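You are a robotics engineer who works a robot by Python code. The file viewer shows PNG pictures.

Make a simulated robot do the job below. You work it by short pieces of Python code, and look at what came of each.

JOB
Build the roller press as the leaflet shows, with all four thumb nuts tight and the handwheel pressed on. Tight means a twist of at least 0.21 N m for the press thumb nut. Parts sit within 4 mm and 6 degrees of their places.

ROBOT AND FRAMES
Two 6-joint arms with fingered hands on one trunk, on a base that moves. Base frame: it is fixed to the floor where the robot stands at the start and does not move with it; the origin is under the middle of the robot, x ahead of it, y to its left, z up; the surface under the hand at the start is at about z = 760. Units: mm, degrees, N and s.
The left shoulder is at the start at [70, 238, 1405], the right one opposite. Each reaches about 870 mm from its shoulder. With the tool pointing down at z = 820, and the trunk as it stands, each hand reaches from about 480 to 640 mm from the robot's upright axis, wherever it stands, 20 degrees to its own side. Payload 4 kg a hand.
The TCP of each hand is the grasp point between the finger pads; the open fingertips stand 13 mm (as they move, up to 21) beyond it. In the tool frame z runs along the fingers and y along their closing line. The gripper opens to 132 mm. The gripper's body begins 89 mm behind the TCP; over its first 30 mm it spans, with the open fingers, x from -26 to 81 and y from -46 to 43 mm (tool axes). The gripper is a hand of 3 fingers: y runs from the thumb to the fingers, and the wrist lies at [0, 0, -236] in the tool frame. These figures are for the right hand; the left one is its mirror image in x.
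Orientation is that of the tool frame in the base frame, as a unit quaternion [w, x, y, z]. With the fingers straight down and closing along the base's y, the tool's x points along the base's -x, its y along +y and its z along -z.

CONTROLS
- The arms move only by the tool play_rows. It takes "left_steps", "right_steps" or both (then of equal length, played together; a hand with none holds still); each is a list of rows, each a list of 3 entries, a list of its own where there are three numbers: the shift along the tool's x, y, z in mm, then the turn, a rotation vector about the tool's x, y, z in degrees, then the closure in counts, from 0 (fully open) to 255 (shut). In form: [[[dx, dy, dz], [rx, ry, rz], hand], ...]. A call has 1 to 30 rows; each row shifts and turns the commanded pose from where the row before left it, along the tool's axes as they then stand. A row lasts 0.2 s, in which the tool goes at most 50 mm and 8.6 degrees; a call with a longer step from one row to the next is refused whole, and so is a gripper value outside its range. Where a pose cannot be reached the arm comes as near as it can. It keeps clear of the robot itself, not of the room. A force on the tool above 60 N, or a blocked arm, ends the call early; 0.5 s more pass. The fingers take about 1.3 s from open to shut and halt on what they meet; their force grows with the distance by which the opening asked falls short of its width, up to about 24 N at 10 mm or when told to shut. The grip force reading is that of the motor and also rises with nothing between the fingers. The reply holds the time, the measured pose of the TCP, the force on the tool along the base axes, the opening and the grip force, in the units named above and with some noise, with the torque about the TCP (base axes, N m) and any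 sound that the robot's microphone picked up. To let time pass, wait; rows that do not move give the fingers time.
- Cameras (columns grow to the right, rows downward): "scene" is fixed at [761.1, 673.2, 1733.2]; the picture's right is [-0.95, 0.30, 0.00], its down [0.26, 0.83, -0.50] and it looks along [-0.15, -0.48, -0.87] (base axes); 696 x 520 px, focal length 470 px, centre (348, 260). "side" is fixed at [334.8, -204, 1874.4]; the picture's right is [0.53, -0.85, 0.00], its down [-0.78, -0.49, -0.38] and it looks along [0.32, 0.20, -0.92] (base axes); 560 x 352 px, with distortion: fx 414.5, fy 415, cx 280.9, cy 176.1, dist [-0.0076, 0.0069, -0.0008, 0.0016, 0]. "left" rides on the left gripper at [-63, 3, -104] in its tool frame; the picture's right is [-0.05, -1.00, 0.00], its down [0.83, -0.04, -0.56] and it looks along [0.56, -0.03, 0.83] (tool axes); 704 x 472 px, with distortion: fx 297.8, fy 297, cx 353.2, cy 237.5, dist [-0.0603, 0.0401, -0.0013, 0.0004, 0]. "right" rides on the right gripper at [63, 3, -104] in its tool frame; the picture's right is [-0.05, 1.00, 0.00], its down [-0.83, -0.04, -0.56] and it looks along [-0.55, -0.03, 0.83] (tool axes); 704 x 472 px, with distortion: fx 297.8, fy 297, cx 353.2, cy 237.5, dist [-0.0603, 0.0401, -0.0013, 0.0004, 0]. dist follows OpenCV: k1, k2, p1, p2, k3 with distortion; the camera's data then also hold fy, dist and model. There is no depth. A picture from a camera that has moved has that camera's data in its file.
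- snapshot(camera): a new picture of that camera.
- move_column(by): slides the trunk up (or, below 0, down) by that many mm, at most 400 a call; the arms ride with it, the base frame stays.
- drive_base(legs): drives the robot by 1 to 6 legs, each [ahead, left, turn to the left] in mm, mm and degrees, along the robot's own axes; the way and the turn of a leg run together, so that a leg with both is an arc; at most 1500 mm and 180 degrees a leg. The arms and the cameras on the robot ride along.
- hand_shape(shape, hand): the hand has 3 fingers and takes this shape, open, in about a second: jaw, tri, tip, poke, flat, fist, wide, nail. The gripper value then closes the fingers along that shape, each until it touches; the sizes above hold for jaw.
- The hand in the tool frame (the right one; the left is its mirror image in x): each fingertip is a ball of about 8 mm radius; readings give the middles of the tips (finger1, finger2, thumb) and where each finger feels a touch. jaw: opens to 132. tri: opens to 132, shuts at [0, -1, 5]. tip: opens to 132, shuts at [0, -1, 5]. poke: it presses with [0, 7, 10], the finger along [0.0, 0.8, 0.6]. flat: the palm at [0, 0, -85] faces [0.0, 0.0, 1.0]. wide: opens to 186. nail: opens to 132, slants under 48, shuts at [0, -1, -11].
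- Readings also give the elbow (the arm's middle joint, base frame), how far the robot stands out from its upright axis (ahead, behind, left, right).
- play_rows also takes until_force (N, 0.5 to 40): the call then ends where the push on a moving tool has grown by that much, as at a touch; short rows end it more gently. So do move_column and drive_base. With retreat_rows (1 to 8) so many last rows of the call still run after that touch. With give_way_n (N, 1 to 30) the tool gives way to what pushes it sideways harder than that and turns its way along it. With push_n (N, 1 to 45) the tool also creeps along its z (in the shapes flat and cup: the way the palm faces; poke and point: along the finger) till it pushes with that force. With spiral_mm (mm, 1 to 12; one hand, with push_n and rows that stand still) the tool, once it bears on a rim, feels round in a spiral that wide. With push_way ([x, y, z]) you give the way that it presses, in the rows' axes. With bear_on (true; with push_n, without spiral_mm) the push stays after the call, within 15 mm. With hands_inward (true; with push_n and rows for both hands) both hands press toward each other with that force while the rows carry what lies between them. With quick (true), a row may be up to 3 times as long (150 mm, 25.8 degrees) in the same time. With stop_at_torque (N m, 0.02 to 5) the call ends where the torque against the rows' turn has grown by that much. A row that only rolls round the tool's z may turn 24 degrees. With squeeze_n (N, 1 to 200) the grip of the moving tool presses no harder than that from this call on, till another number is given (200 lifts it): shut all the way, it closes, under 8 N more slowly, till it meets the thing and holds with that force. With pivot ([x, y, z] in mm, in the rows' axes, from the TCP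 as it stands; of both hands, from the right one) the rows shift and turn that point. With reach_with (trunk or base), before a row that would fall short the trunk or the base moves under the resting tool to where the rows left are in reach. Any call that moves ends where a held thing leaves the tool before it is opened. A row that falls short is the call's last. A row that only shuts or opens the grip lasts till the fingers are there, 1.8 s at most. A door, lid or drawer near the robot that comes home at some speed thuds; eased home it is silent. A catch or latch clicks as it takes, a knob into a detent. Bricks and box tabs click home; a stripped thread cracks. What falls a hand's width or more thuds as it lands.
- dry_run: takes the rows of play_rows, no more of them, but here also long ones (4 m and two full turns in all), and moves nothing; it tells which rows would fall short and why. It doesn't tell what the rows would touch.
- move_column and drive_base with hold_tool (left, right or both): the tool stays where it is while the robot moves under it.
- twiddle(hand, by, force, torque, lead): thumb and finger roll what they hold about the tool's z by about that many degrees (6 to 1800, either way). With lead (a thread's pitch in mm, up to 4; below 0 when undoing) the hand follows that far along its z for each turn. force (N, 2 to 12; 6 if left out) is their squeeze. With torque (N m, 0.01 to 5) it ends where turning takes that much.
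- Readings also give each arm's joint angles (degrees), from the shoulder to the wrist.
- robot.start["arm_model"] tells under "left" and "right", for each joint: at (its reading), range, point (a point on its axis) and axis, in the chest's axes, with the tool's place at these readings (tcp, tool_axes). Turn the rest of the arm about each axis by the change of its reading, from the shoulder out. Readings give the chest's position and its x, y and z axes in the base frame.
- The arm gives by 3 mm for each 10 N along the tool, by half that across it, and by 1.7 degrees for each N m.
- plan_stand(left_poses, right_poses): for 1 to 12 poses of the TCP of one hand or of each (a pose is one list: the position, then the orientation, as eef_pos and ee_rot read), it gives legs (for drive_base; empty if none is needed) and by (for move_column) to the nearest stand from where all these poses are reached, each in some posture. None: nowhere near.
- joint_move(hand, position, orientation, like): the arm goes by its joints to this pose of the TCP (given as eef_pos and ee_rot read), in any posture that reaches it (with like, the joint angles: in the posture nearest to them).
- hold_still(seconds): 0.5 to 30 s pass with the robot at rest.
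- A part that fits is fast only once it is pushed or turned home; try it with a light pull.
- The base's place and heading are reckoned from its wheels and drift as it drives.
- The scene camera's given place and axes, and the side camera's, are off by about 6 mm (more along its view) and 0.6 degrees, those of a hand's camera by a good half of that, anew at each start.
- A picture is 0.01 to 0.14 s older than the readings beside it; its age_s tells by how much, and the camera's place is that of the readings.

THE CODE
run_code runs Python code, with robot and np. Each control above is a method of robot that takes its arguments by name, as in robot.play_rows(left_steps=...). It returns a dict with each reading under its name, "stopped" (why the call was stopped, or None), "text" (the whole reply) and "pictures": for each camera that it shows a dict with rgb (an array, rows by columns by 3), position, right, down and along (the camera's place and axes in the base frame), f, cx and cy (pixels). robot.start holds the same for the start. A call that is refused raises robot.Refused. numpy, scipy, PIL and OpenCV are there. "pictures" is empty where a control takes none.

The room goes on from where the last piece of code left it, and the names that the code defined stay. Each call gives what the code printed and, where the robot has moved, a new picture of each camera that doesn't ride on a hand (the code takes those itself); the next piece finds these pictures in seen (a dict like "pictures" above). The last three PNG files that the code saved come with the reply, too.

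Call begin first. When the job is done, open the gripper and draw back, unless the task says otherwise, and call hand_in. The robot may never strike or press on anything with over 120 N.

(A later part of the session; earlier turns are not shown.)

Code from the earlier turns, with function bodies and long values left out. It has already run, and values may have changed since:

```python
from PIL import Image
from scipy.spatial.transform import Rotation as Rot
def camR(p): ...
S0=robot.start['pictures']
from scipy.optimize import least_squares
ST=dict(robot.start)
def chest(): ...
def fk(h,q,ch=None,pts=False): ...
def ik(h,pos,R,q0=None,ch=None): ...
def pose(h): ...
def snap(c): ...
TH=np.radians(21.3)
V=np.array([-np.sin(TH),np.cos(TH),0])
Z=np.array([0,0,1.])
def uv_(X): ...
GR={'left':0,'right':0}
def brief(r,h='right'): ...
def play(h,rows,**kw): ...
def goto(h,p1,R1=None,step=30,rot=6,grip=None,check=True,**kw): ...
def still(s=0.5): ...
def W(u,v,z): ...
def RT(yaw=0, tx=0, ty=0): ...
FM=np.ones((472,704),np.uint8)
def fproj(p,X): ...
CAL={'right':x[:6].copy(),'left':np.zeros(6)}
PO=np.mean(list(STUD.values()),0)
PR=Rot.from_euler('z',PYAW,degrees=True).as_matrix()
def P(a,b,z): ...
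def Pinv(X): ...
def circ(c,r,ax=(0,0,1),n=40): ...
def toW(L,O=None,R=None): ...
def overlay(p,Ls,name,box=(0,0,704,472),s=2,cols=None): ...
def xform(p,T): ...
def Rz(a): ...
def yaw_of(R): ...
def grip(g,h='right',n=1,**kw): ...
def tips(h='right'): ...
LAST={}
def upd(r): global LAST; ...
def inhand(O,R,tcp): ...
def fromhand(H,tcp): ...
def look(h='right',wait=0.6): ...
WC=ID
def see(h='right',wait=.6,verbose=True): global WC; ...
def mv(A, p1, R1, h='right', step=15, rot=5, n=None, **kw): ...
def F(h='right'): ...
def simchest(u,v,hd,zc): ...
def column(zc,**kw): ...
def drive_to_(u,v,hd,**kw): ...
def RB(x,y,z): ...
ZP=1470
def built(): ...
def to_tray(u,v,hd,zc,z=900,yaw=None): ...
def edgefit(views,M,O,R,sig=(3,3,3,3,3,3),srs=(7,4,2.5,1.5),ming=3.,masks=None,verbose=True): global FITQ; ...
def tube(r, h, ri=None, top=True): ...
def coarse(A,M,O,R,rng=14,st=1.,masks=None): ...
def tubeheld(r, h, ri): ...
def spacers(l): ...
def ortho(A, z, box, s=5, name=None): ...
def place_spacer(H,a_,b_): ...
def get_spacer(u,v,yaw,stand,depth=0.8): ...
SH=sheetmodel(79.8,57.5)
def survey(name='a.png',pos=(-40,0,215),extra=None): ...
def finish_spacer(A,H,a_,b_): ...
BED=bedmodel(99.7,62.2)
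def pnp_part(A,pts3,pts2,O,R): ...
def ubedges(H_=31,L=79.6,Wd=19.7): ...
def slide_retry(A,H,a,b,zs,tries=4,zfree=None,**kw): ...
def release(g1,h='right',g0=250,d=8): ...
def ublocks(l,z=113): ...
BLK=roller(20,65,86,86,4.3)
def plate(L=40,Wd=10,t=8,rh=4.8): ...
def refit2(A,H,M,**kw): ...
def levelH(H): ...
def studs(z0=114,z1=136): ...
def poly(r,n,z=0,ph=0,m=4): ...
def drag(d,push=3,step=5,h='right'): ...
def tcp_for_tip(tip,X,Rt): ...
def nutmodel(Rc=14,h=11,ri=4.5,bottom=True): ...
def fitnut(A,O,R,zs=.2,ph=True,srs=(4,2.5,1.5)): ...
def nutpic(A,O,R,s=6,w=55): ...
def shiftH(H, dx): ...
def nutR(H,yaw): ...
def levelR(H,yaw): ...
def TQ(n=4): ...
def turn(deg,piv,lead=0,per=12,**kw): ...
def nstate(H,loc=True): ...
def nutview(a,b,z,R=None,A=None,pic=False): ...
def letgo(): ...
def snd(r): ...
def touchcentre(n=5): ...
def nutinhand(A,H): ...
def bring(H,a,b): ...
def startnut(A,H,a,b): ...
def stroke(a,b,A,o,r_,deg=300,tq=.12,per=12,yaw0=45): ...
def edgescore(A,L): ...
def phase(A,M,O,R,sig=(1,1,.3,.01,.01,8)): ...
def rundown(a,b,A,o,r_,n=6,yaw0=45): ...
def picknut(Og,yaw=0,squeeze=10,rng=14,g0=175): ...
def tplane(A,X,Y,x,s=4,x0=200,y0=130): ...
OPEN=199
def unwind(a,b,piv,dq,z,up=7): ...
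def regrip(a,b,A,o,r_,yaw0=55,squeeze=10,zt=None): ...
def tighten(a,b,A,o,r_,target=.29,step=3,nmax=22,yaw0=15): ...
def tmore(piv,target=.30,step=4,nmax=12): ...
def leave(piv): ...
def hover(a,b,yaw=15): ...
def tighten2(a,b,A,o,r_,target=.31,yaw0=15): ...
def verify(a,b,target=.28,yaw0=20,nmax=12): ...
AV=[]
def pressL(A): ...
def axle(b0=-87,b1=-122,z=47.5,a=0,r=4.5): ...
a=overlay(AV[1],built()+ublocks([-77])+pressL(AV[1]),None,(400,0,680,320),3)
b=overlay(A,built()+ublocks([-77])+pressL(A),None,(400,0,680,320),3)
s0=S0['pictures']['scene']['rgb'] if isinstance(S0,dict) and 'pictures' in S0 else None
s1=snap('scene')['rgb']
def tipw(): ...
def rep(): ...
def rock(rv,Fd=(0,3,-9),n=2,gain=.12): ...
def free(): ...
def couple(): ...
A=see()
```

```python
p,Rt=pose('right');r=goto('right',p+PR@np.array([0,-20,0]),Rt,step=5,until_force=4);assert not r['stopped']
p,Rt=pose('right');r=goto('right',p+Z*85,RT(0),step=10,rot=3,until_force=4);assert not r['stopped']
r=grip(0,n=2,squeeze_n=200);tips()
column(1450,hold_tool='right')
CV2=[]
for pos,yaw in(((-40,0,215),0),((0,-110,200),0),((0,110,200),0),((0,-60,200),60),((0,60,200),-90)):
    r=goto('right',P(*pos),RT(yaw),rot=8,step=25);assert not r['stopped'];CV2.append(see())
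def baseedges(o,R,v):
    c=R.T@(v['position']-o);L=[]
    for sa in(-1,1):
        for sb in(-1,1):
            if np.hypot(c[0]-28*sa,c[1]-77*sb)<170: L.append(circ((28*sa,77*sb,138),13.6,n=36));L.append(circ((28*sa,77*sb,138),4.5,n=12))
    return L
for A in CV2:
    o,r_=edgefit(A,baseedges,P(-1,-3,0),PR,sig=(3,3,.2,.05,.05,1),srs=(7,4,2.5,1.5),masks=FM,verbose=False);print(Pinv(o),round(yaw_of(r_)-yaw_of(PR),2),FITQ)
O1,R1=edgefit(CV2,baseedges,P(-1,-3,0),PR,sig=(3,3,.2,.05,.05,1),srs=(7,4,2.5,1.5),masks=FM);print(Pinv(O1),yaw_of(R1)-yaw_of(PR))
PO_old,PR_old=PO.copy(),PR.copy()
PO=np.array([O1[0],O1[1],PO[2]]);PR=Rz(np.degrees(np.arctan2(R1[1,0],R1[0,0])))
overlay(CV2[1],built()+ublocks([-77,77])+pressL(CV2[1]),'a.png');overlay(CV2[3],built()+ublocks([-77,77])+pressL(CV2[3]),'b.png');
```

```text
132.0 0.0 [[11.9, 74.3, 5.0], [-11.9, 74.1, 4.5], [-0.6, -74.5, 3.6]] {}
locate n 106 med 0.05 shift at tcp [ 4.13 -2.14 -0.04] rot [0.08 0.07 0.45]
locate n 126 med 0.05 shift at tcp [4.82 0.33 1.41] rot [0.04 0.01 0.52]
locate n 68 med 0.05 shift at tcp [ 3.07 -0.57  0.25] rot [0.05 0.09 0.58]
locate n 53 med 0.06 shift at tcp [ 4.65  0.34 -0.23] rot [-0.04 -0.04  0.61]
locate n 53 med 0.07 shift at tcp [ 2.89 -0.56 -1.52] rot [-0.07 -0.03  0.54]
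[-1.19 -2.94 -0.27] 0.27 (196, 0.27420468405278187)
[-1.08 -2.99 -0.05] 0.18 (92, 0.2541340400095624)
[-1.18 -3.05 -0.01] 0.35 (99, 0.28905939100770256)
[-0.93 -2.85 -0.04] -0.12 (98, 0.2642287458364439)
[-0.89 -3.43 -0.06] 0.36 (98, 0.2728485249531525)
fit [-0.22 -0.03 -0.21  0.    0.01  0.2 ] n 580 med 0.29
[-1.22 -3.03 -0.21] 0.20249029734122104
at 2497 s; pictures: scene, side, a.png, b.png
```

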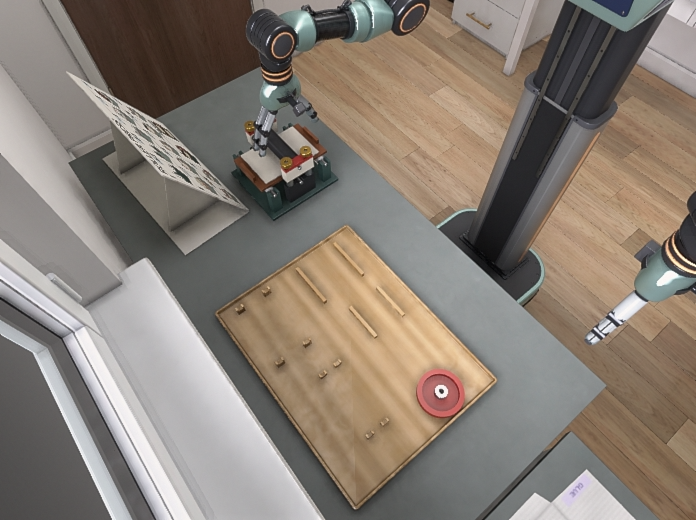

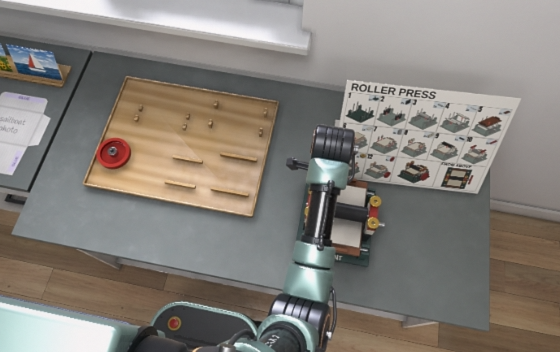

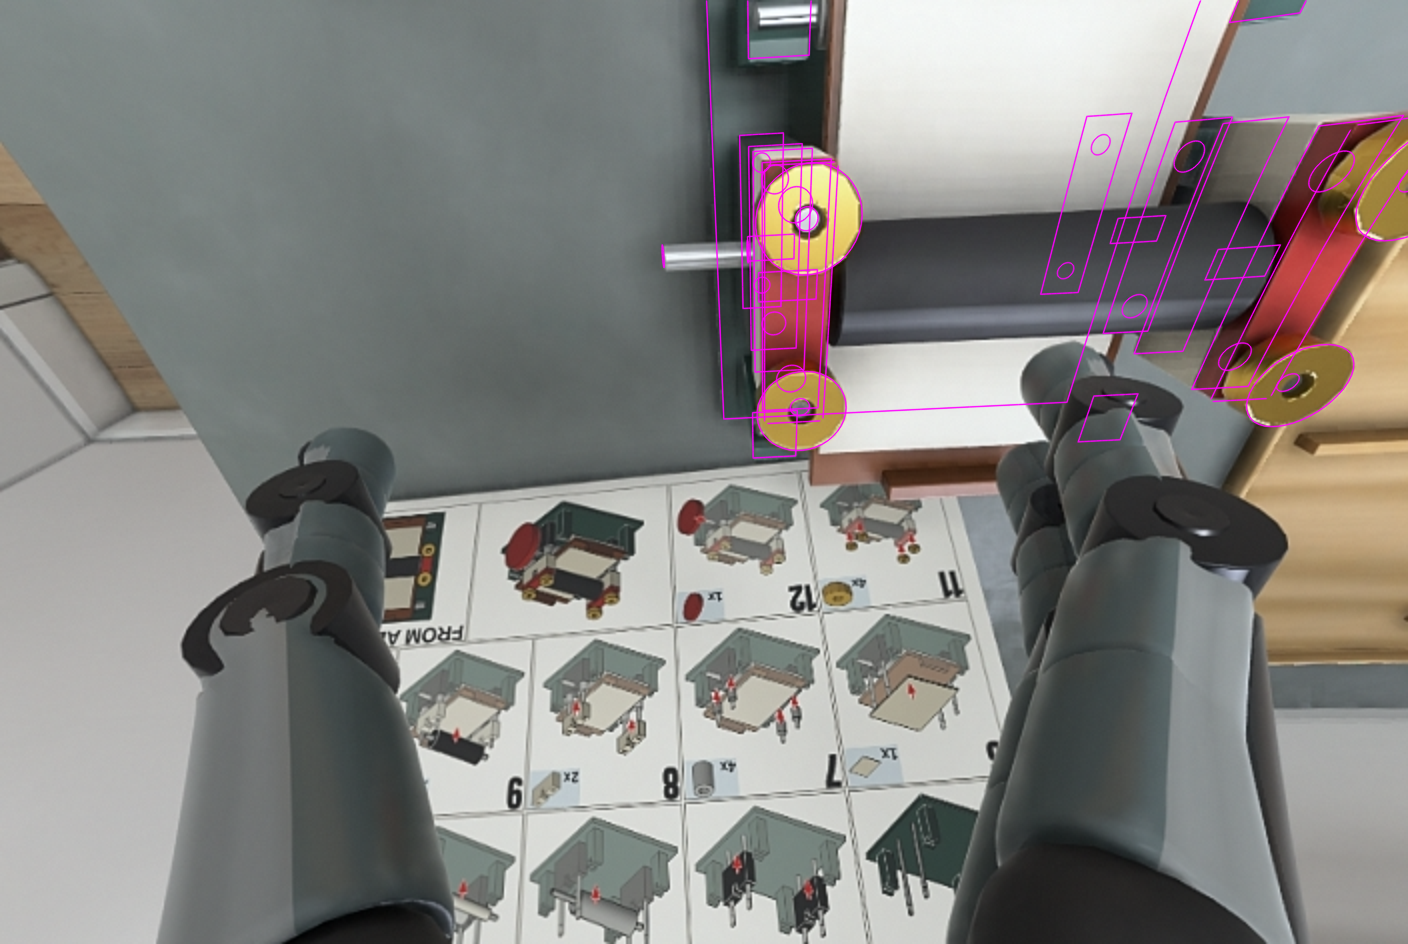

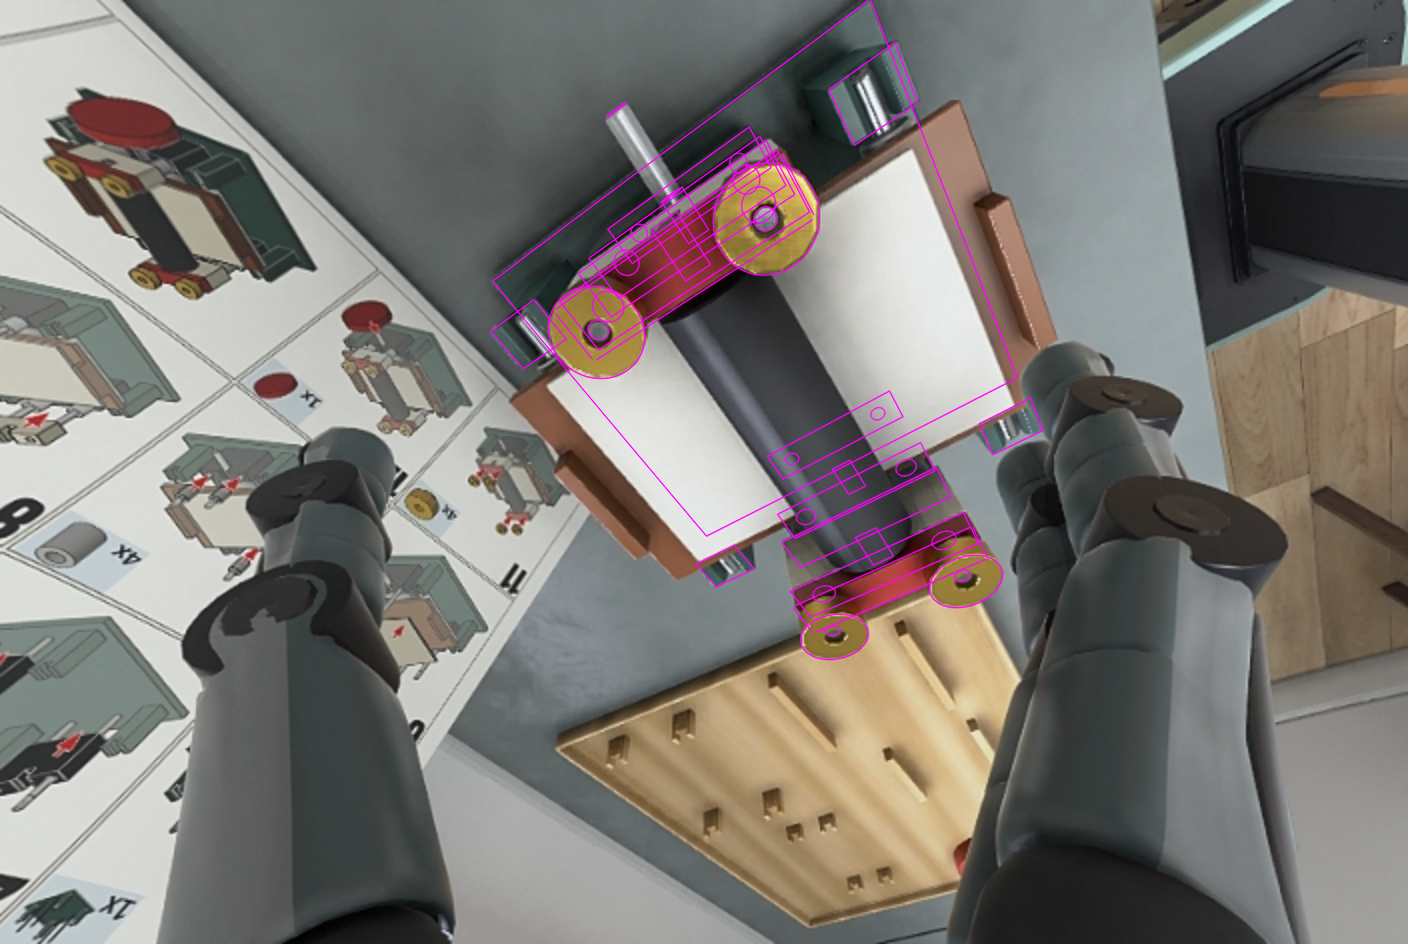

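```python
def partcheck(A):
    o,r_=edgefit(A,BED,P(0,0,75.5),PR,sig=(3,2,.5,.1,.1,1),srs=(4,2.5,1.5),masks=FM,verbose=False);print('bed',Pinv(o),round(yaw_of(r_)-yaw_of(PR),2),FITQ)
    o,r_=edgefit(A,SH,P(0,-1,78.7),PR,sig=(3,3,.5,.1,.1,2),srs=(6,3,1.5),masks=FM,ming=12,verbose=False);print('sheet',Pinv(o),round(yaw_of(r_)-yaw_of(PR),2),FITQ)
    o,r_=edgefit(A,BLK,P(0,0,102.4),PR@Rz(-90),sig=(2,2,1,.1,.5,1),srs=(4,2.5,1.5),masks=FM,verbose=False);print('top roller',Pinv(o),FITQ)
partcheck(CV2[0])
r=goto('right',P(0,0,200),RT(0),rot=8);r=upd(robot.hand_shape(shape='tip',hand='right'));GR['right']=0;r=grip(OPEN,n=3)
column(1460,hold_tool='right');A=see()
for (a,b),y in(((-28,77),6.8),((28,77),7)):
    A=xform(look(),WC);r=mv(A,P(a,b,166),RT(20),step=20,rot=8);A,o,r_=nutview(a,b,138);print((a,b),Pinv(o),round(yaw_of(r_)%30,1),'was',y)
for (a,b),y in(((-28,-77),1.8),((28,-77),26.5)):
    print('was',y);piv=verify(a,b,target=.27,nmax=8);leave(piv)
```

```text
bed [ 1.07  0.7  74.95] 0.38 (157, 0.2892040864080997)
sheet [ 0.78 -1.53 78.84] -0.22 (178, 0.24453107016057107)
top roller [  0.47   1.15 101.46] (222, 0.25228810930933343)
locate n 115 med 0.04 shift at tcp [ 3.78 -2.47  0.58] rot [-0.02 -0.02  0.54]
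(-28, 77) [-28.05  76.99 137.22] 8.9 was 6.8
(28, 77) [ 27.96  77.02 137.65] 6.9 was 7
was 1.8
[-28.04 -76.99 137.93] 4.107132839966376 (102, 0.2663730088480788)
(-28, -77) [(np.float64(0.8), 0.168), (np.float64(1.7), 0.272)] F [ 1.34 -0.16 -0.02] {}
was 26.5
[ 27.95 -76.92 137.73] 2.975632921565797 (106, 0.2459523026142139)
(28, -77) [(np.float64(0.1), 0.176), (np.float64(1.2), 0.3)] F [-1.07 -1.75 -2.71] {}
at 2557 s; pictures: scene, side
```

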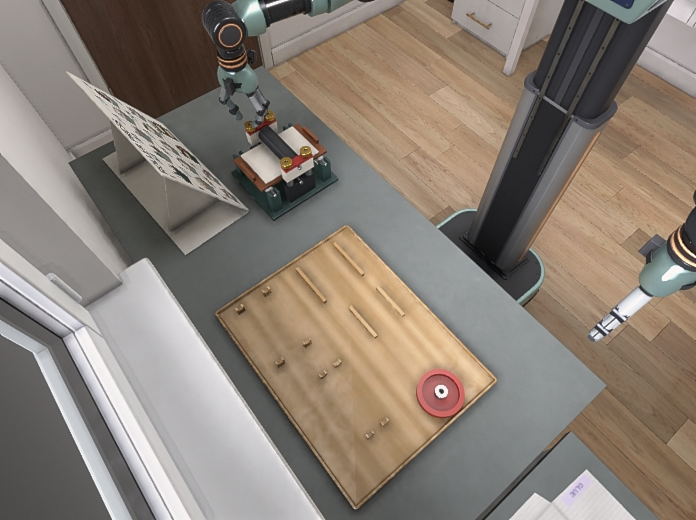

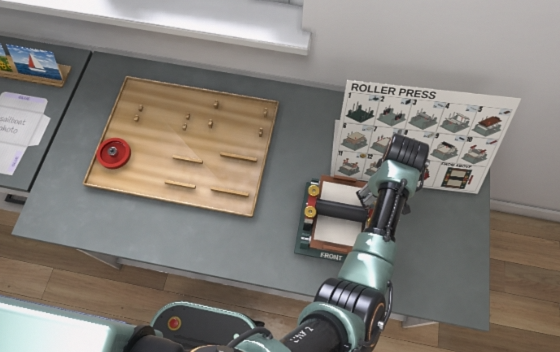

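```python
r=goto('right',P(0,-20,205),RT(0),rot=8,step=15);r=upd(robot.hand_shape(shape='jaw',hand='right'));GR['right']=0;column(ZP)
to_tray(85,170,48,1400,z=900,yaw=0)
WV=[]
for pos,yaw in(((665,281,830),0),((610,281,830),0),((658,290,830),-90),((658,230,830),60)):
    r=goto('right',W(*pos),RT(yaw),rot=8,step=25);assert not r['stopped'];WV.append(look())
ims=[]
for A in WV:
    q=fproj(A,W(658,281,780)[None])[0].astype(int);ims.append(overlay(A,[],None,(q[0]-115,q[1]-115,q[0]+115,q[1]+115),3))
Image.fromarray(np.vstack([np.hstack(ims[:2]),np.hstack(ims[2:])])).save('a.png')
```

```text
base [ 88.63 174.2    0.  ] 48.0 None
t=2568.1 stop=None p=[549.  503.2 918.2] uvz=[694.29 269.4  918.2 ] F=[0.0, 0.3, -0.4] T=[0.0, -0.01, 0.0] w=131.8 g=0.1
[12.9, 24.4, 0.0, 87.6, 24.1, -100.9, -42.9]
at 2580 s; pictures: scene, side, a.png
```

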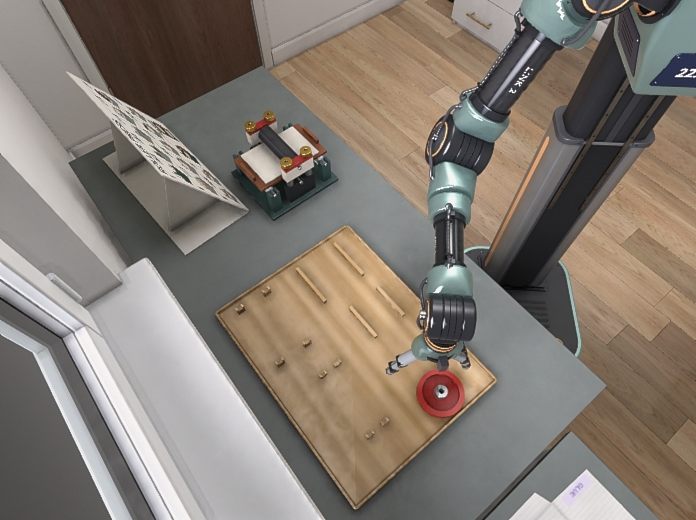

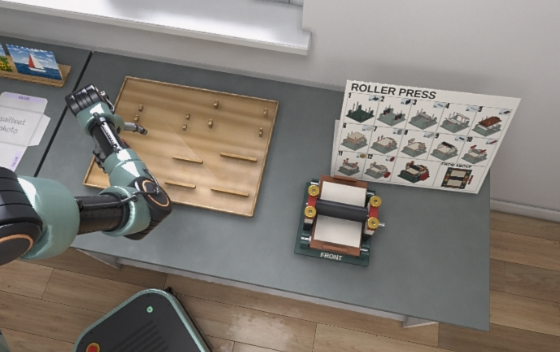

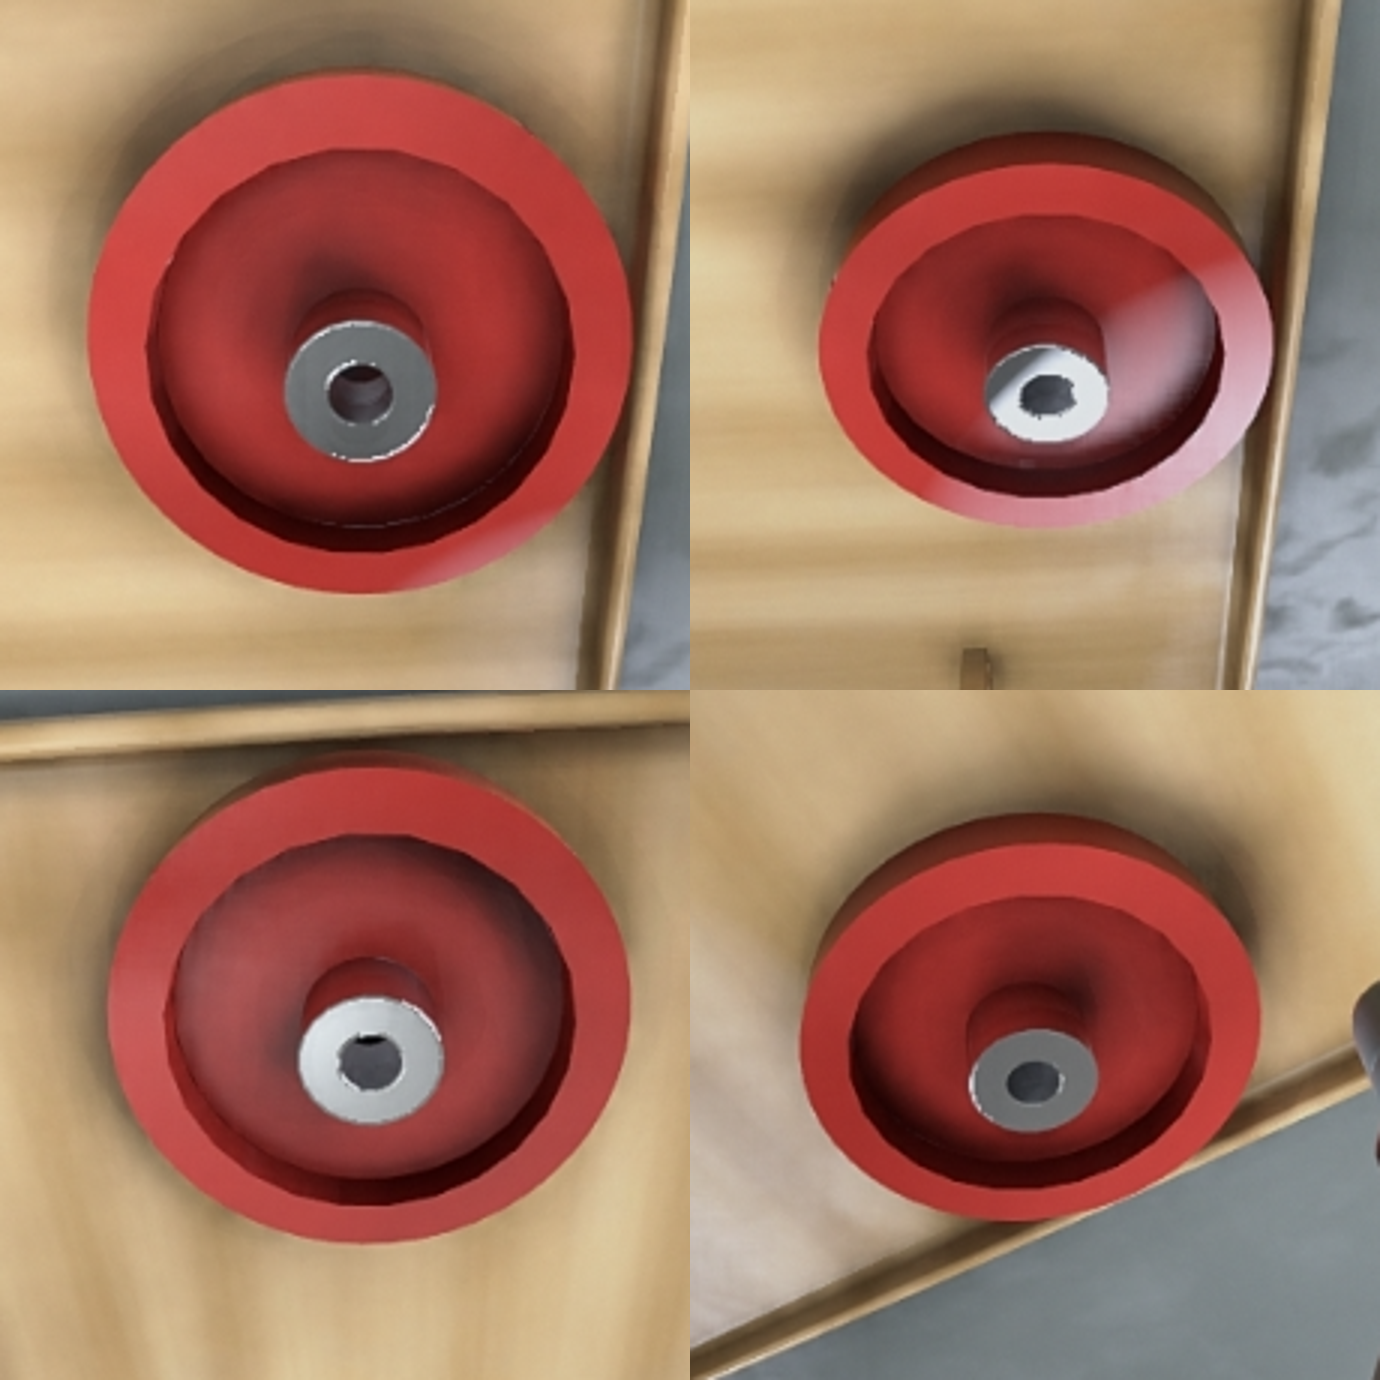

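```python
R0w=Rz(np.degrees(TH))
def fitcircle(c,r0,rs,srs=(10,6,3,1.5),views=None):
    best=None
    for r in rs:
        o,_=edgefit(views or WV,[circ((0,0,0),r,n=60)],c,R0w,sig=(5,5,5,.01,.01,.01),srs=srs,verbose=False)
        print('  r',r,uv_(o),FITQ)
fitcircle(W(658,281,783),47.5,(46.5,47,47.5,48,48.5))
fitcircle(W(658,281,792),12.5,(12,12.5,13))
fitcircle(W(658,281,783),37,(36.5,37,37.5))
```

```text
r 46.5 [661.3  282.66 785.72] (156, 0.4328386195875457)
  r 47 [661.71 282.5  784.78] (184, 0.4177859127815494)
  r 47.5 [661.63 281.98 783.91] (217, 0.38580535364458246)
  r 48 [661.92 282.28 783.41] (208, 0.3324453833217278)
  r 48.5 [662.49 282.47 782.53] (188, 0.49492096310017075)
  r 12 [661.44 282.41 792.7 ] (183, 0.4115422876859679)
  r 12.5 [661.91 282.1  791.86] (216, 0.3938977791703603)
  r 13 [661.66 282.29 791.28] (197, 0.2588476070261504)
  r 36.5 [661.36 282.43 785.39] (146, 0.451872006994731)
  r 37 [661.74 282.31 784.35] (198, 0.4973053887016492)
  r 37.5 [661.65 282.03 783.78] (215, 0.3162476862526609)
at 2580 s; pictures: none, as the robot has not moved
```

```python
WH=W(661.8,282.2,791.3)
def RW(phi,ax=None):
    # right tool pointing along +b (or ax), pitched down by phi, camera on top
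    ax=PR[:,1] if ax is None else ax;z=ax*np.cos(np.radians(phi))-Z*np.sin(np.radians(phi));x=ax*np.sin(np.radians(phi))+Z*np.cos(np.radians(phi));return np.c_[x,np.cross(z,x),z]
def LW(phi,ax=None):
    ax=-PR[:,1] if ax is None else ax;z=ax*np.cos(np.radians(phi))-Z*np.sin(np.radians(phi));x=-(ax*np.sin(np.radians(phi))+Z*np.cos(np.radians(phi)));return np.c_[x,np.cross(z,x),z]
def iks(h,p,R,ch,seeds=None):
    out=[]
    for q0 in seeds or [[10,22,0,88,22,-99,s7] for s7 in(-120,0,120)]+[[0,30,0,90,s5,s6,s7] for s5 in(-90,90) for s6 in(-70,70) for s7 in(-100,0,100)]:
        q,e,m=ik(h,p,R,q0,ch)
        if e<.5 and not any(np.abs(q-o).max()<2 for o in out): out.append(q)
    return out
ch=simchest(95,40,0,1400)
for yaw in(0,90,-90,180): print('pick',yaw,iks('left',WH,RT(yaw),ch))
for u,z in((520,1000),(560,1000),(560,950)):
    print(u,z,'L',iks('left',W(u,45,z),LW(0,-V),ch),'R',iks('right',W(u,30,z),RW(12,V),ch))
for v,zc in((-300,1250),(-250,1250),(-350,1280),(-300,1200)):
    ch=simchest(95,v,0,zc);print(v,zc)
    for q in iks('right',P(0,-118,47.5),RW(12),ch): print('  R',q,[uv_(x).round() for x in fk('right',q,ch,True)[2]][3:6])
    for q in iks('left',P(0,92,47.5),LW(15),ch): print('  L',q)
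```

```text
pick 0 [array([ 34.56,   0.6 ,   0.  ,  37.07,   0.63, -71.79,  89.46])]
pick 90 []
pick -90 [array([ 34.55,   0.61,   0.  ,  37.09,   0.63, -71.8 ,  -0.54])]
pick 180 [array([ 34.57,   0.61,   0.  ,  37.06,   0.64, -71.78, -90.54])]
520 1000 L [array([  3.41,   0.73,   0.  ,  76.67,  90.8 , -90.19,  -9.76]), array([  3.42,   0.72,   0.  ,  76.65, -89.2 ,  90.18, 170.22])] R [array([  1.73,   0.29,   0.  ,  87.8 ,  78.2 , -89.94,  -0.32])]
560 1000 L [array([ 11.23,   0.65,   0.  ,  67.02,  90.7 , -90.28, -11.6 ]), array([ 11.24,   0.65,   0.  ,  66.99, -89.31,  90.27, 168.39])] R [array([  9.14,   0.26,   0.  ,  78.95,  78.17, -89.67,  -1.73])]
560 950 L [array([ 15.85,   0.56,   0.  ,  50.93,  90.53, -90.39, -23.08]), array([ 15.86,   0.55,   0.  ,  50.89, -89.48,  90.38, 156.9 ])] R [array([ 11.25,   0.23,   0.  ,  66.99,  78.37, -87.67, -11.38]), array([  11.24,    0.23,    0.  ,   66.99, -101.63,   87.68,  168.62])]
-300 1250
  R [  22.27   21.76    0.     48.46   94.67 -101.02  -19.73] [array([ 306., -658.,  986.]), array([ 389., -691.,  931.]), array([ 588., -744.,  870.])]
  R [ 22.26  21.76   0.    48.47 -85.33 101.02 160.28] [array([ 305., -658.,  986.]), array([ 389., -691.,  931.]), array([ 587., -744.,  870.])]
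  L [ 13.63  -1.3    0.    69.77  74.03 -87.28  -5.95]
-250 1250
  R [  28.2    25.43    0.     36.16   93.82 -105.84  -26.43] [array([ 328., -627., 1009.]), array([ 402., -670.,  947.]), array([ 588., -744.,  870.])]
  R [ 28.19  25.44   0.    36.18 -86.16 105.84 153.58] [array([ 328., -627., 1009.]), array([ 402., -670.,  947.]), array([ 587., -744.,  870.])]
  L [ 13.98  -7.49   0.    68.63  68.25 -84.93  -5.98]
-350 1280
  R [ 22.26  15.97   0.    45.7   89.96 -97.19 -22.68] [array([ 309., -678., 1007.]), array([ 391., -703.,  944.]), array([ 588., -744.,  870.])]
  R [ 22.25  15.97   0.    45.71 -90.03  97.2  157.32] [array([ 309., -678., 1007.]), array([ 391., -703.,  944.]), array([ 587., -744.,  870.])]
  L [ 15.5    4.55   0.    61.32  79.62 -88.2  -12.91]
  L [  15.52    4.55    0.     61.29 -100.38   88.18  167.07]
-300 1200
  R [  18.37   24.57    0.     62.66   99.83 -100.     -8.98] [array([ 285., -673.,  933.]), array([ 378., -703.,  894.]), array([ 588., -744.,  870.])]
  R [ 18.36  24.57   0.    62.66 -80.16 100.01 171.02] [array([ 285., -673.,  933.]), array([ 378., -703.,  894.]), array([ 587., -744.,  870.])]
  L [ 12.41  -1.47   0.    80.51  73.63 -89.93   3.2 ]
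at 2580 s; pictures: none, as the robot has not moved
```

```python
p,Rt=pose('right');r=goto('right',p+Z*90,RT(0),rot=8,step=25)
r=goto('right',RB(480,-300,960),RT(0),step=25,rot=8);column(1440)
drive_to_(95,40,0);brief(LAST);brief(LAST,'left');print(ST['left_joint angles'],ST['right_joint angles'])
def R2q(R): x,y,z,w=Rot.from_matrix(R).as_quat();return [float(w),float(x),float(y),float(z)]
pL=W(580,300,1000);q=iks('left',pL,RT(-90),chest());print(q)
r=upd(robot.joint_move(hand='left',position=[float(x) for x in pL],orientation=R2q(RT(-90)),like=[float(x) for x in q[0]]));brief(r,'left');print(ST['left_joint angles'])
```

```text
base [89.28 39.04  0.  ] 0.1 None
t=2588.1 stop=None p=[628.8 -32.  997.8] uvz=[ 574.22 -258.23  997.8 ] F=[-0.1, 0.1, 0.9] T=[0.03, 0.0, 0.02] w=131.8 g=0.0
t=2588.1 stop=None p=[ 252.1  578.6 1076.3] uvz=[ 445.06  447.5  1076.3 ] F=[-0.3, -0.4, -0.7] T=[0.0, 0.01, -0.01] w=131.8 g=0.0
[-27.6, 96.8, 0.0, 123.8, 79.3, -64.0, -142.0] [14.0, 12.2, 0.0, 98.2, 13.3, -111.8, -40.2]
[array([  15.78,    4.07,    0.  ,   96.99,    4.34, -112.77,    0.41])]
t=2592.4 stop=None p=[433.2 490.2 998.9] uvz=[581.67 299.35 998.9 ] F=[0.7, -0.7, -0.7] T=[-0.01, 0.03, 0.01] w=131.8 g=0.0
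[15.3, 3.7, 0.0, 97.9, 3.7, -113.0, 0.5]
at 2592 s; pictures: scene, side
```

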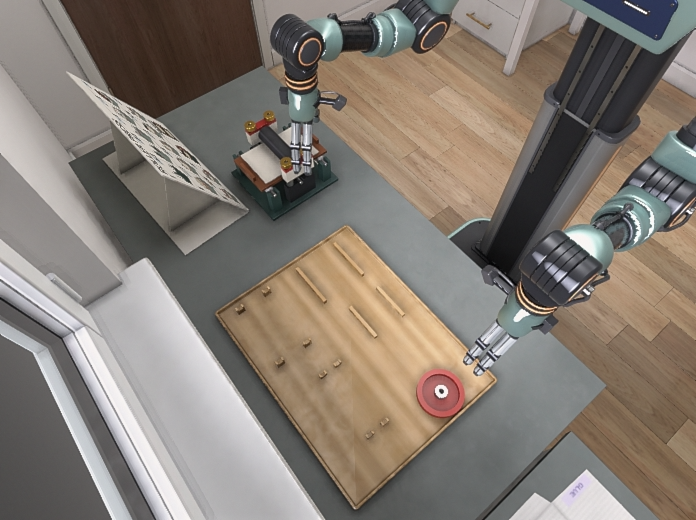

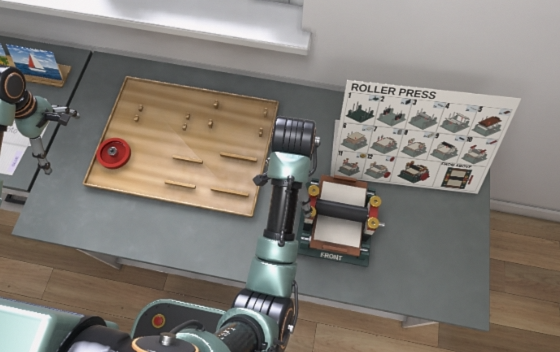

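```python
r=goto('right',W(540,-140,985),RT(-90),rot=8,step=25);assert not r['stopped']
r=goto('right',W(520,-100,1030),RW(12,V),rot=6,step=25);assert not r['stopped'];print(ST['right_joint angles'])
r=goto('left',W(620,290,930),RT(-90),step=25)
column(1390);brief(LAST)
LVW=[]
for pos,yaw in(((660,282,835),-90),((660,282,835),0),((660,282,835),-180),((660,282,835),-250),((660,340,835),-90),((660,282,900),-90)):
    r=goto('left',W(*pos),RT(yaw),rot=8,step=25);assert not r['stopped'];LVW.append(look('left'))
def wheelfront(o=None,R=None,v=None): return [circ((0,0,-8),48,n=72),circ((0,0,-8),37.7,n=48),circ((0,0,0),12.9,n=36)]
ims=[];fits=[]
for A in LVW:
    o=coarse(A,wheelfront(),WH,R0w,10);o,r_=edgefit(A,wheelfront(),o,R0w,sig=(5,5,5,.01,.01,.01),srs=(6,3,1.5),verbose=False);print(uv_(o),FITQ);fits.append(o)
    q=fproj(A,o[None])[0].astype(int);ims.append(overlay(A,toW(wheelfront(),o,r_),None,(q[0]-115,q[1]-125,q[0]+115,q[1]+105),2))
Image.fromarray(np.vstack([np.hstack(ims[:3]),np.hstack(ims[3:])])).save('a.png')
```

```text
[2.7, 19.9, 0.0, 80.7, 98.0, -91.9, -6.9]
t=2601.5 stop=None p=[520.8  94.3 981.9] uvz=[ 519.48 -101.32  981.9 ] F=[0.2, -0.2, -1.2] T=[0.04, 0.02, 0.01] w=131.8 g=0.0
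Traceback (most recent call last):
  File "code202", line 7, in <module>
    r=goto('left',W(*pos),RT(yaw),rot=8,step=25);assert not r['stopped'];LVW.append(look('left'))
  File "code6", line 34, in goto
    if e>3: raise Exception(f'unreachable e={e} q={q}')
            ^^^^^^^^^^^^^^^^^^^^^^^^^^^^^^^^^^^^^^^^^^^
Exception: unreachable e=226.75050832543505 q=[ 55.93  -5.03   0.     2.   164.    62.28 102.1 ]
at 2607 s; pictures: scene, side
```

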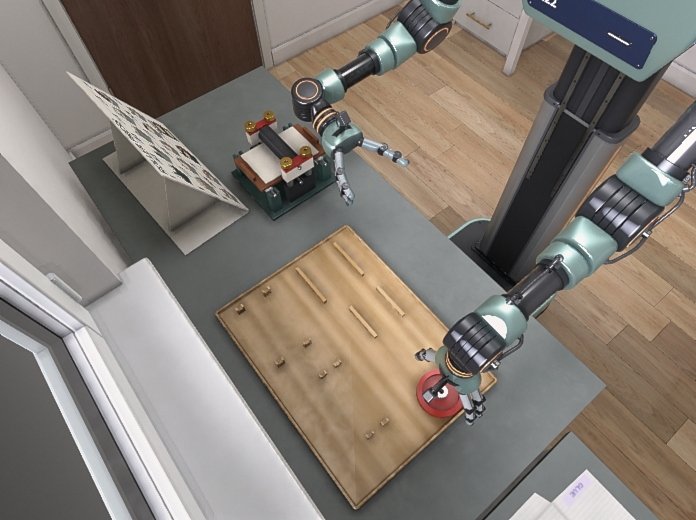

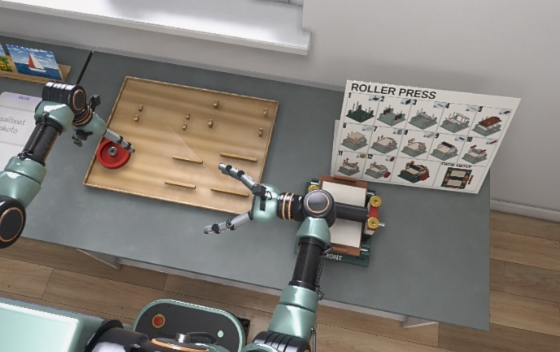

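```python
for pos,yaw in(((660,340,835),-90),((660,282,835),-180),((660,282,835),-245),((660,282,900),-170),((660,282,870),-90)):
    r=goto('left',W(*pos),RT(yaw),rot=8,step=25);assert not r['stopped'];LVW.append(look('left'))
def wheelfront(o=None,R=None,v=None): return [circ((0,0,-8),48,n=72),circ((0,0,-8),37.7,n=48),circ((0,0,0),12.9,n=36)]
ims=[];fits=[]
for A in LVW:
    o=coarse(A,wheelfront(),WH,R0w,10);o,r_=edgefit(A,wheelfront(),o,R0w,sig=(5,5,5,.01,.01,.01),srs=(6,3,1.5),verbose=False);print(uv_(o),FITQ);fits.append(o)
    q=fproj(A,o[None])[0].astype(int);ims.append(overlay(A,toW(wheelfront(),o,r_),None,(q[0]-115,q[1]-125,q[0]+115,q[1]+105),2))
Image.fromarray(np.vstack([np.hstack(ims[:3]),np.hstack(ims[3:6])])).save('a.png')
```

```text
coarse [-0.16 -3.16  0.  ]
[661.27 280.   788.79] (158, 0.22053213834156898)
coarse [ 3.16 -0.16  0.  ]
[663.59 282.63 787.7 ] (155, 0.26379296150471904)
coarse [ 0.77 -3.52  0.  ]
[662.4  279.33 787.86] (107, 0.27954031738713503)
coarse [-2.75 -4.3   0.  ]
[659.8  278.44 788.21] (159, 0.2442490694156371)
coarse [-4.45 -0.41  0.  ]
[657.88 280.44 787.77] (159, 0.2350604476810435)
coarse [-1.45 -3.73  0.  ]
[661.07 278.81 787.59] (159, 0.2460754322170003)
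coarse [ 0.41 -4.45  0.  ]
[662.06 278.93 787.19] (156, 0.1873157614022124)
at 2622 s; pictures: scene, side, a.png
```

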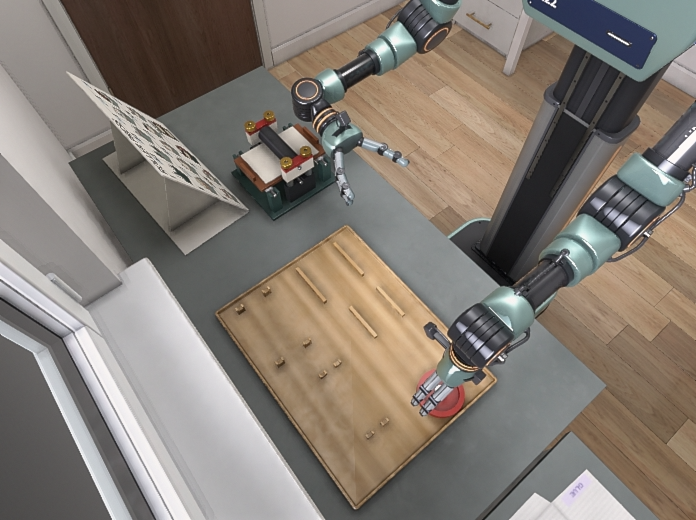

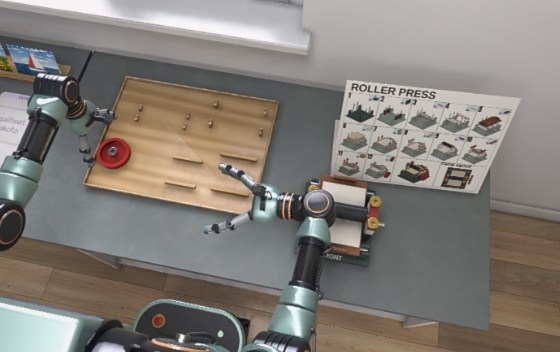

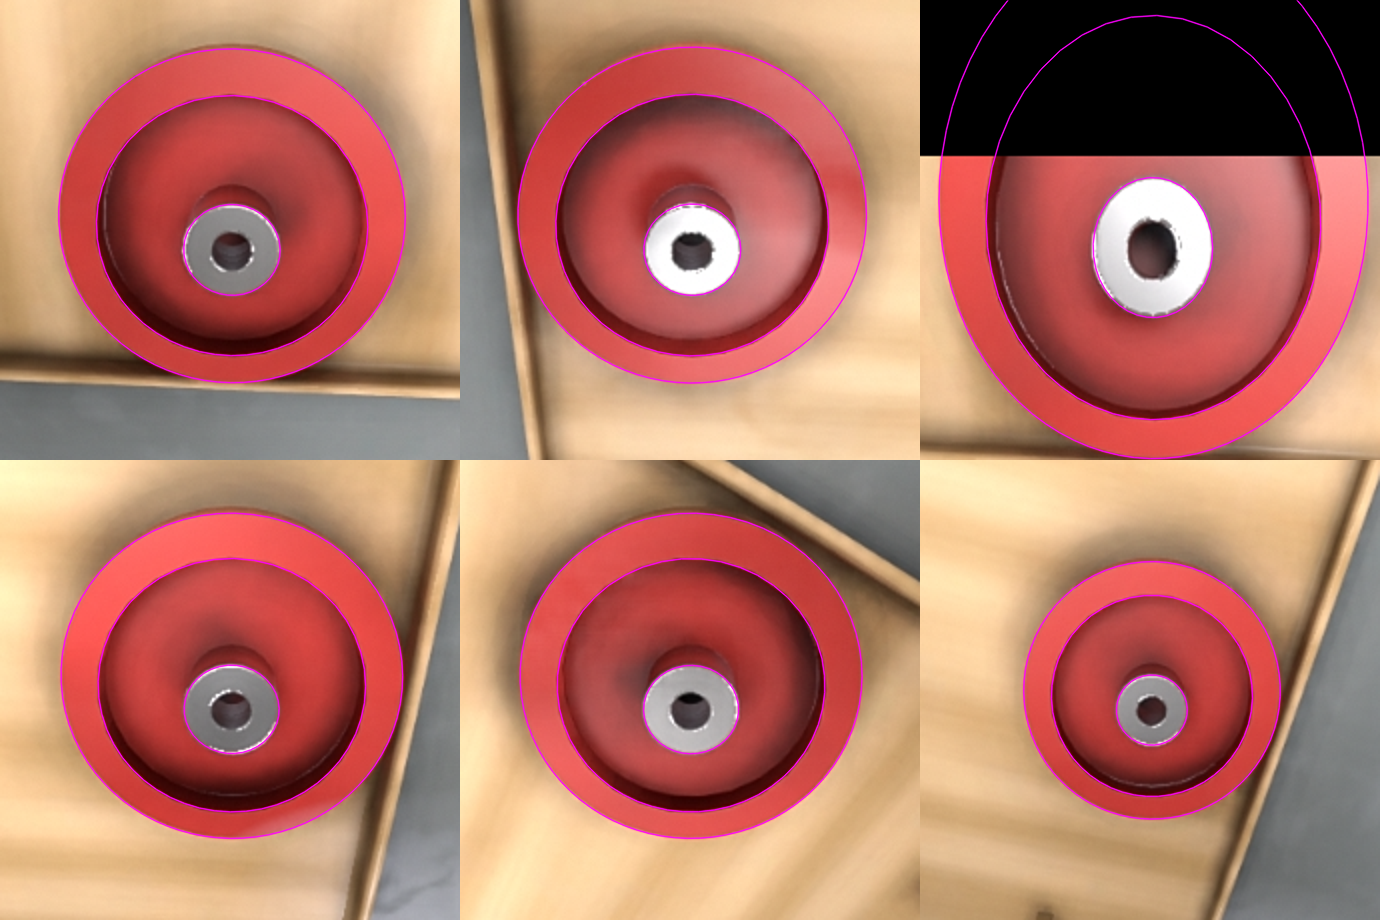

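```python
def f(x):
    X=np.r_[x[:2],791.3];return np.r_[np.concatenate([o+camR(A)@x[2:5]-X for o,A in zip(fits,LVW)])]
s=least_squares(f,np.r_[WH[:2],0,0,0]);print(uv_(np.r_[s.x[:2],791.3]),s.x[2:],np.abs(s.fun).max())
CAL['left']=np.r_[s.x[2:5],0,0,0];WH=np.r_[s.x[:2],791.3]
r=grip(188,'left',n=3,squeeze_n=200);tips('left')
Rg=RT(-90)
r=goto('left',WH+Z*24,Rg,step=12,until_force=4);A=look('left')
WF=wheelfront()
o,_=edgefit(A,WF,WH,R0w,sig=(3,3,1,.01,.01,.01),srs=(5,3,1.5));print(inhand(o,R0w,A['tcp'])[0])
r=mv(A,o-Rg[:,1]*1.2+Z*12,Rg,'left',step=3,until_force=3);assert not r['stopped'];A=look('left')
o,_=edgefit(A,WF,o,R0w,sig=(3,3,1,.01,.01,.01),srs=(5,3,1.5));print(inhand(o,R0w,A['tcp'])[0])
overlay(A,toW(WF,o,R0w),'a.png',(170,60,540,360),4);
```

```text
[660.84 280.53 791.3 ] [ 1.63  2.96 -2.15] 1.4053903595967085
34.3 0.1 [[-11.9, 24.0, 5.2], [11.9, 25.2, 5.4], [0.2, -25.3, 3.5]] {}
fit [-0.11 -0.79  0.44  0.    0.    0.  ] n 139 med 0.25
[ 0.15  1.72 22.17]
fit [ 1.5   1.95 -0.44  0.    0.    0.  ] n 135 med 0.28
[-0.19  0.52 12.64]
at 2630 s; pictures: scene, side, a.png
```

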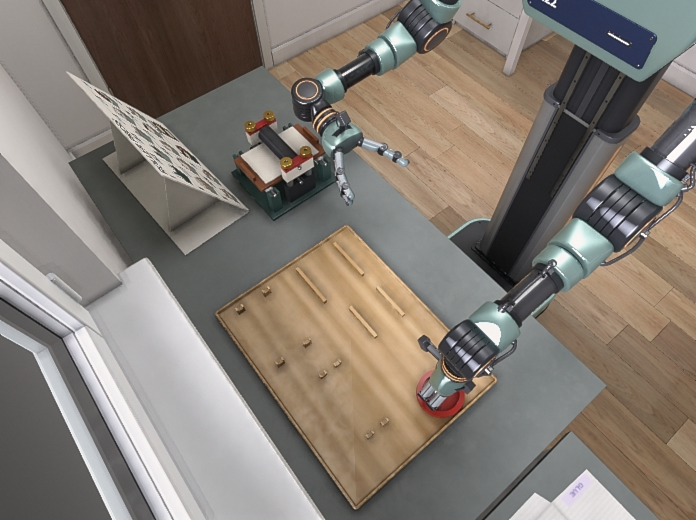

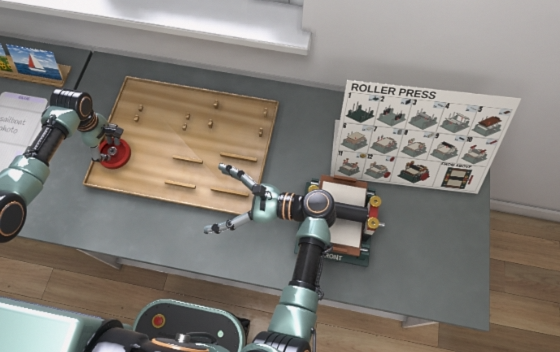

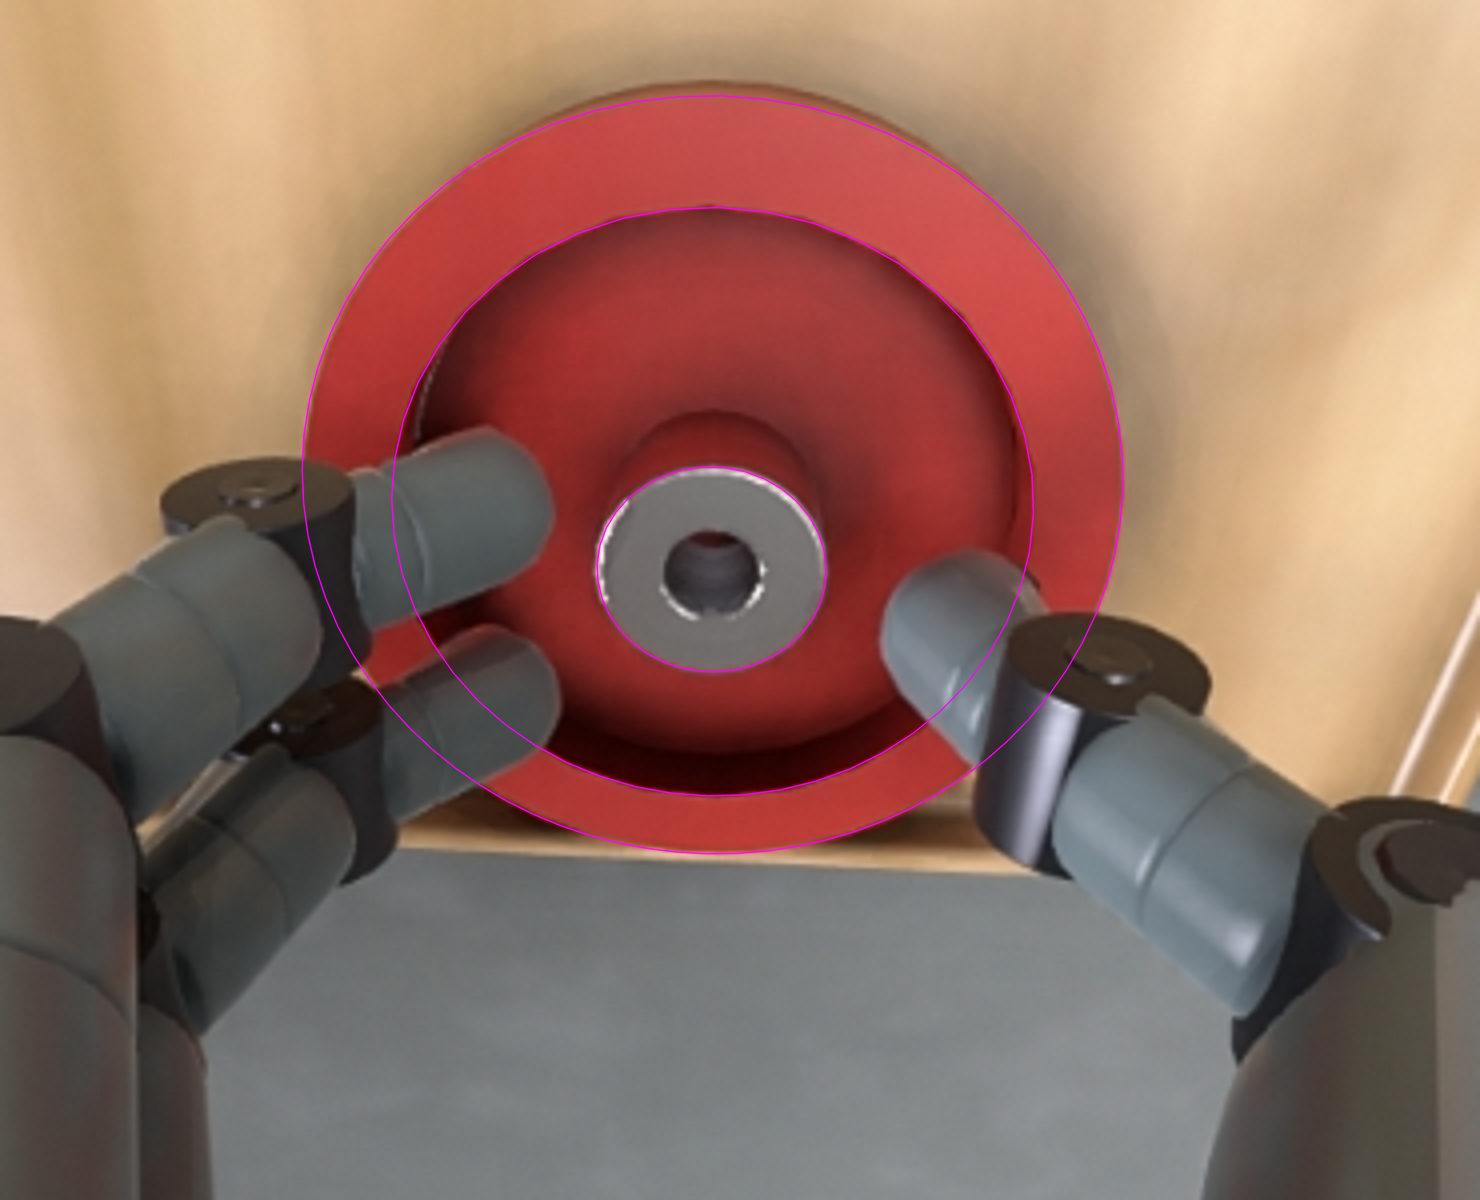

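```python
r=grip(198,'left',n=2);A=look('left');o,_=edgefit(A,WF,o,R0w,sig=(3,3,1,.01,.01,.01),srs=(4,2.5,1.5))
r=mv(A,o-Rg[:,1]*.8+Z*0,Rg,'left',step=2,until_force=2.5);brief(r,'left');A=look('left')
o,_=edgefit(A,WF,o,R0w,sig=(3,3,1,.01,.01,.01),srs=(4,2.5,1.5));h=inhand(o,R0w,A['tcp'])[0];print(h);assert h[2]<1.8 and abs(h[0])<1.5
r=grip(255,'left',n=3,squeeze_n=200);tips('left');A=look('left');o,r_=edgefit(A,WF,o,R0w,sig=(3,3,1,1,1,.01),srs=(4,2.5,1.5));HL=inhand(o,r_,A['tcp']);print(F('left'))
p,Rt=A['tcp'];r=mv(A,p+Z*6-V*1.5,Rt,'left',step=2);still(2);A=look('left');tips('left');print(F('left'))
HL=refit2(A,HL,WF,sig=(2,2,2,2,2,.01),srs=(4,2.5,1.5))
o,r_=fromhand(HL,A['tcp']);overlay(A,toW(WF,o,r_),'a.png',(170,60,540,360),4);
```

```text
fit [-0.07  0.   -0.12  0.    0.    0.  ] n 134 med 0.25
t=2633.3 stop=None p=[515.4 501.4 791.7] uvz=[662.33 279.93 791.7 ] F=[1.0, -0.6, -0.5] T=[-0.04, 0.01, 0.0] w=28.8 g=0.0
fit [-0.63  0.49 -0.3   0.    0.    0.  ] n 135 med 0.26
[ 0.77 -0.54  0.41]
17.8 24.2 [[-12.6, 15.2, 4.8], [12.4, 15.0, 4.8], [-0.6, -17.3, 3.0]] {'left_touch': [[-8.2, 11.9, 4.7], [9.6, 11.1, 5.1], [-0.4, -10.7, 3.6]]}
fit [ 1.61 -1.16  2.19  0.28  1.29  0.  ] n 121 med 0.24
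[-0.03  0.13  0.13]
17.8 23.9 [[-12.6, 15.2, 4.8], [12.4, 15.0, 4.8], [-0.6, -17.3, 3.0]] {'left_touch': [[-8.2, 12.1, 5.4], [9.7, 11.5, 5.0], [-0.2, -10.5, 3.1]]}
[-0.28  0.02 -1.99]
fit [ 0.06  0.02  0.14 -0.18  0.35  0.  ] n 119 med 0.24
  H [ 0.83  1.44 -0.12] axes [-0.    1.    0.03] [-0.    0.03 -1.  ]
at 2640 s; pictures: scene, side, a.png
```

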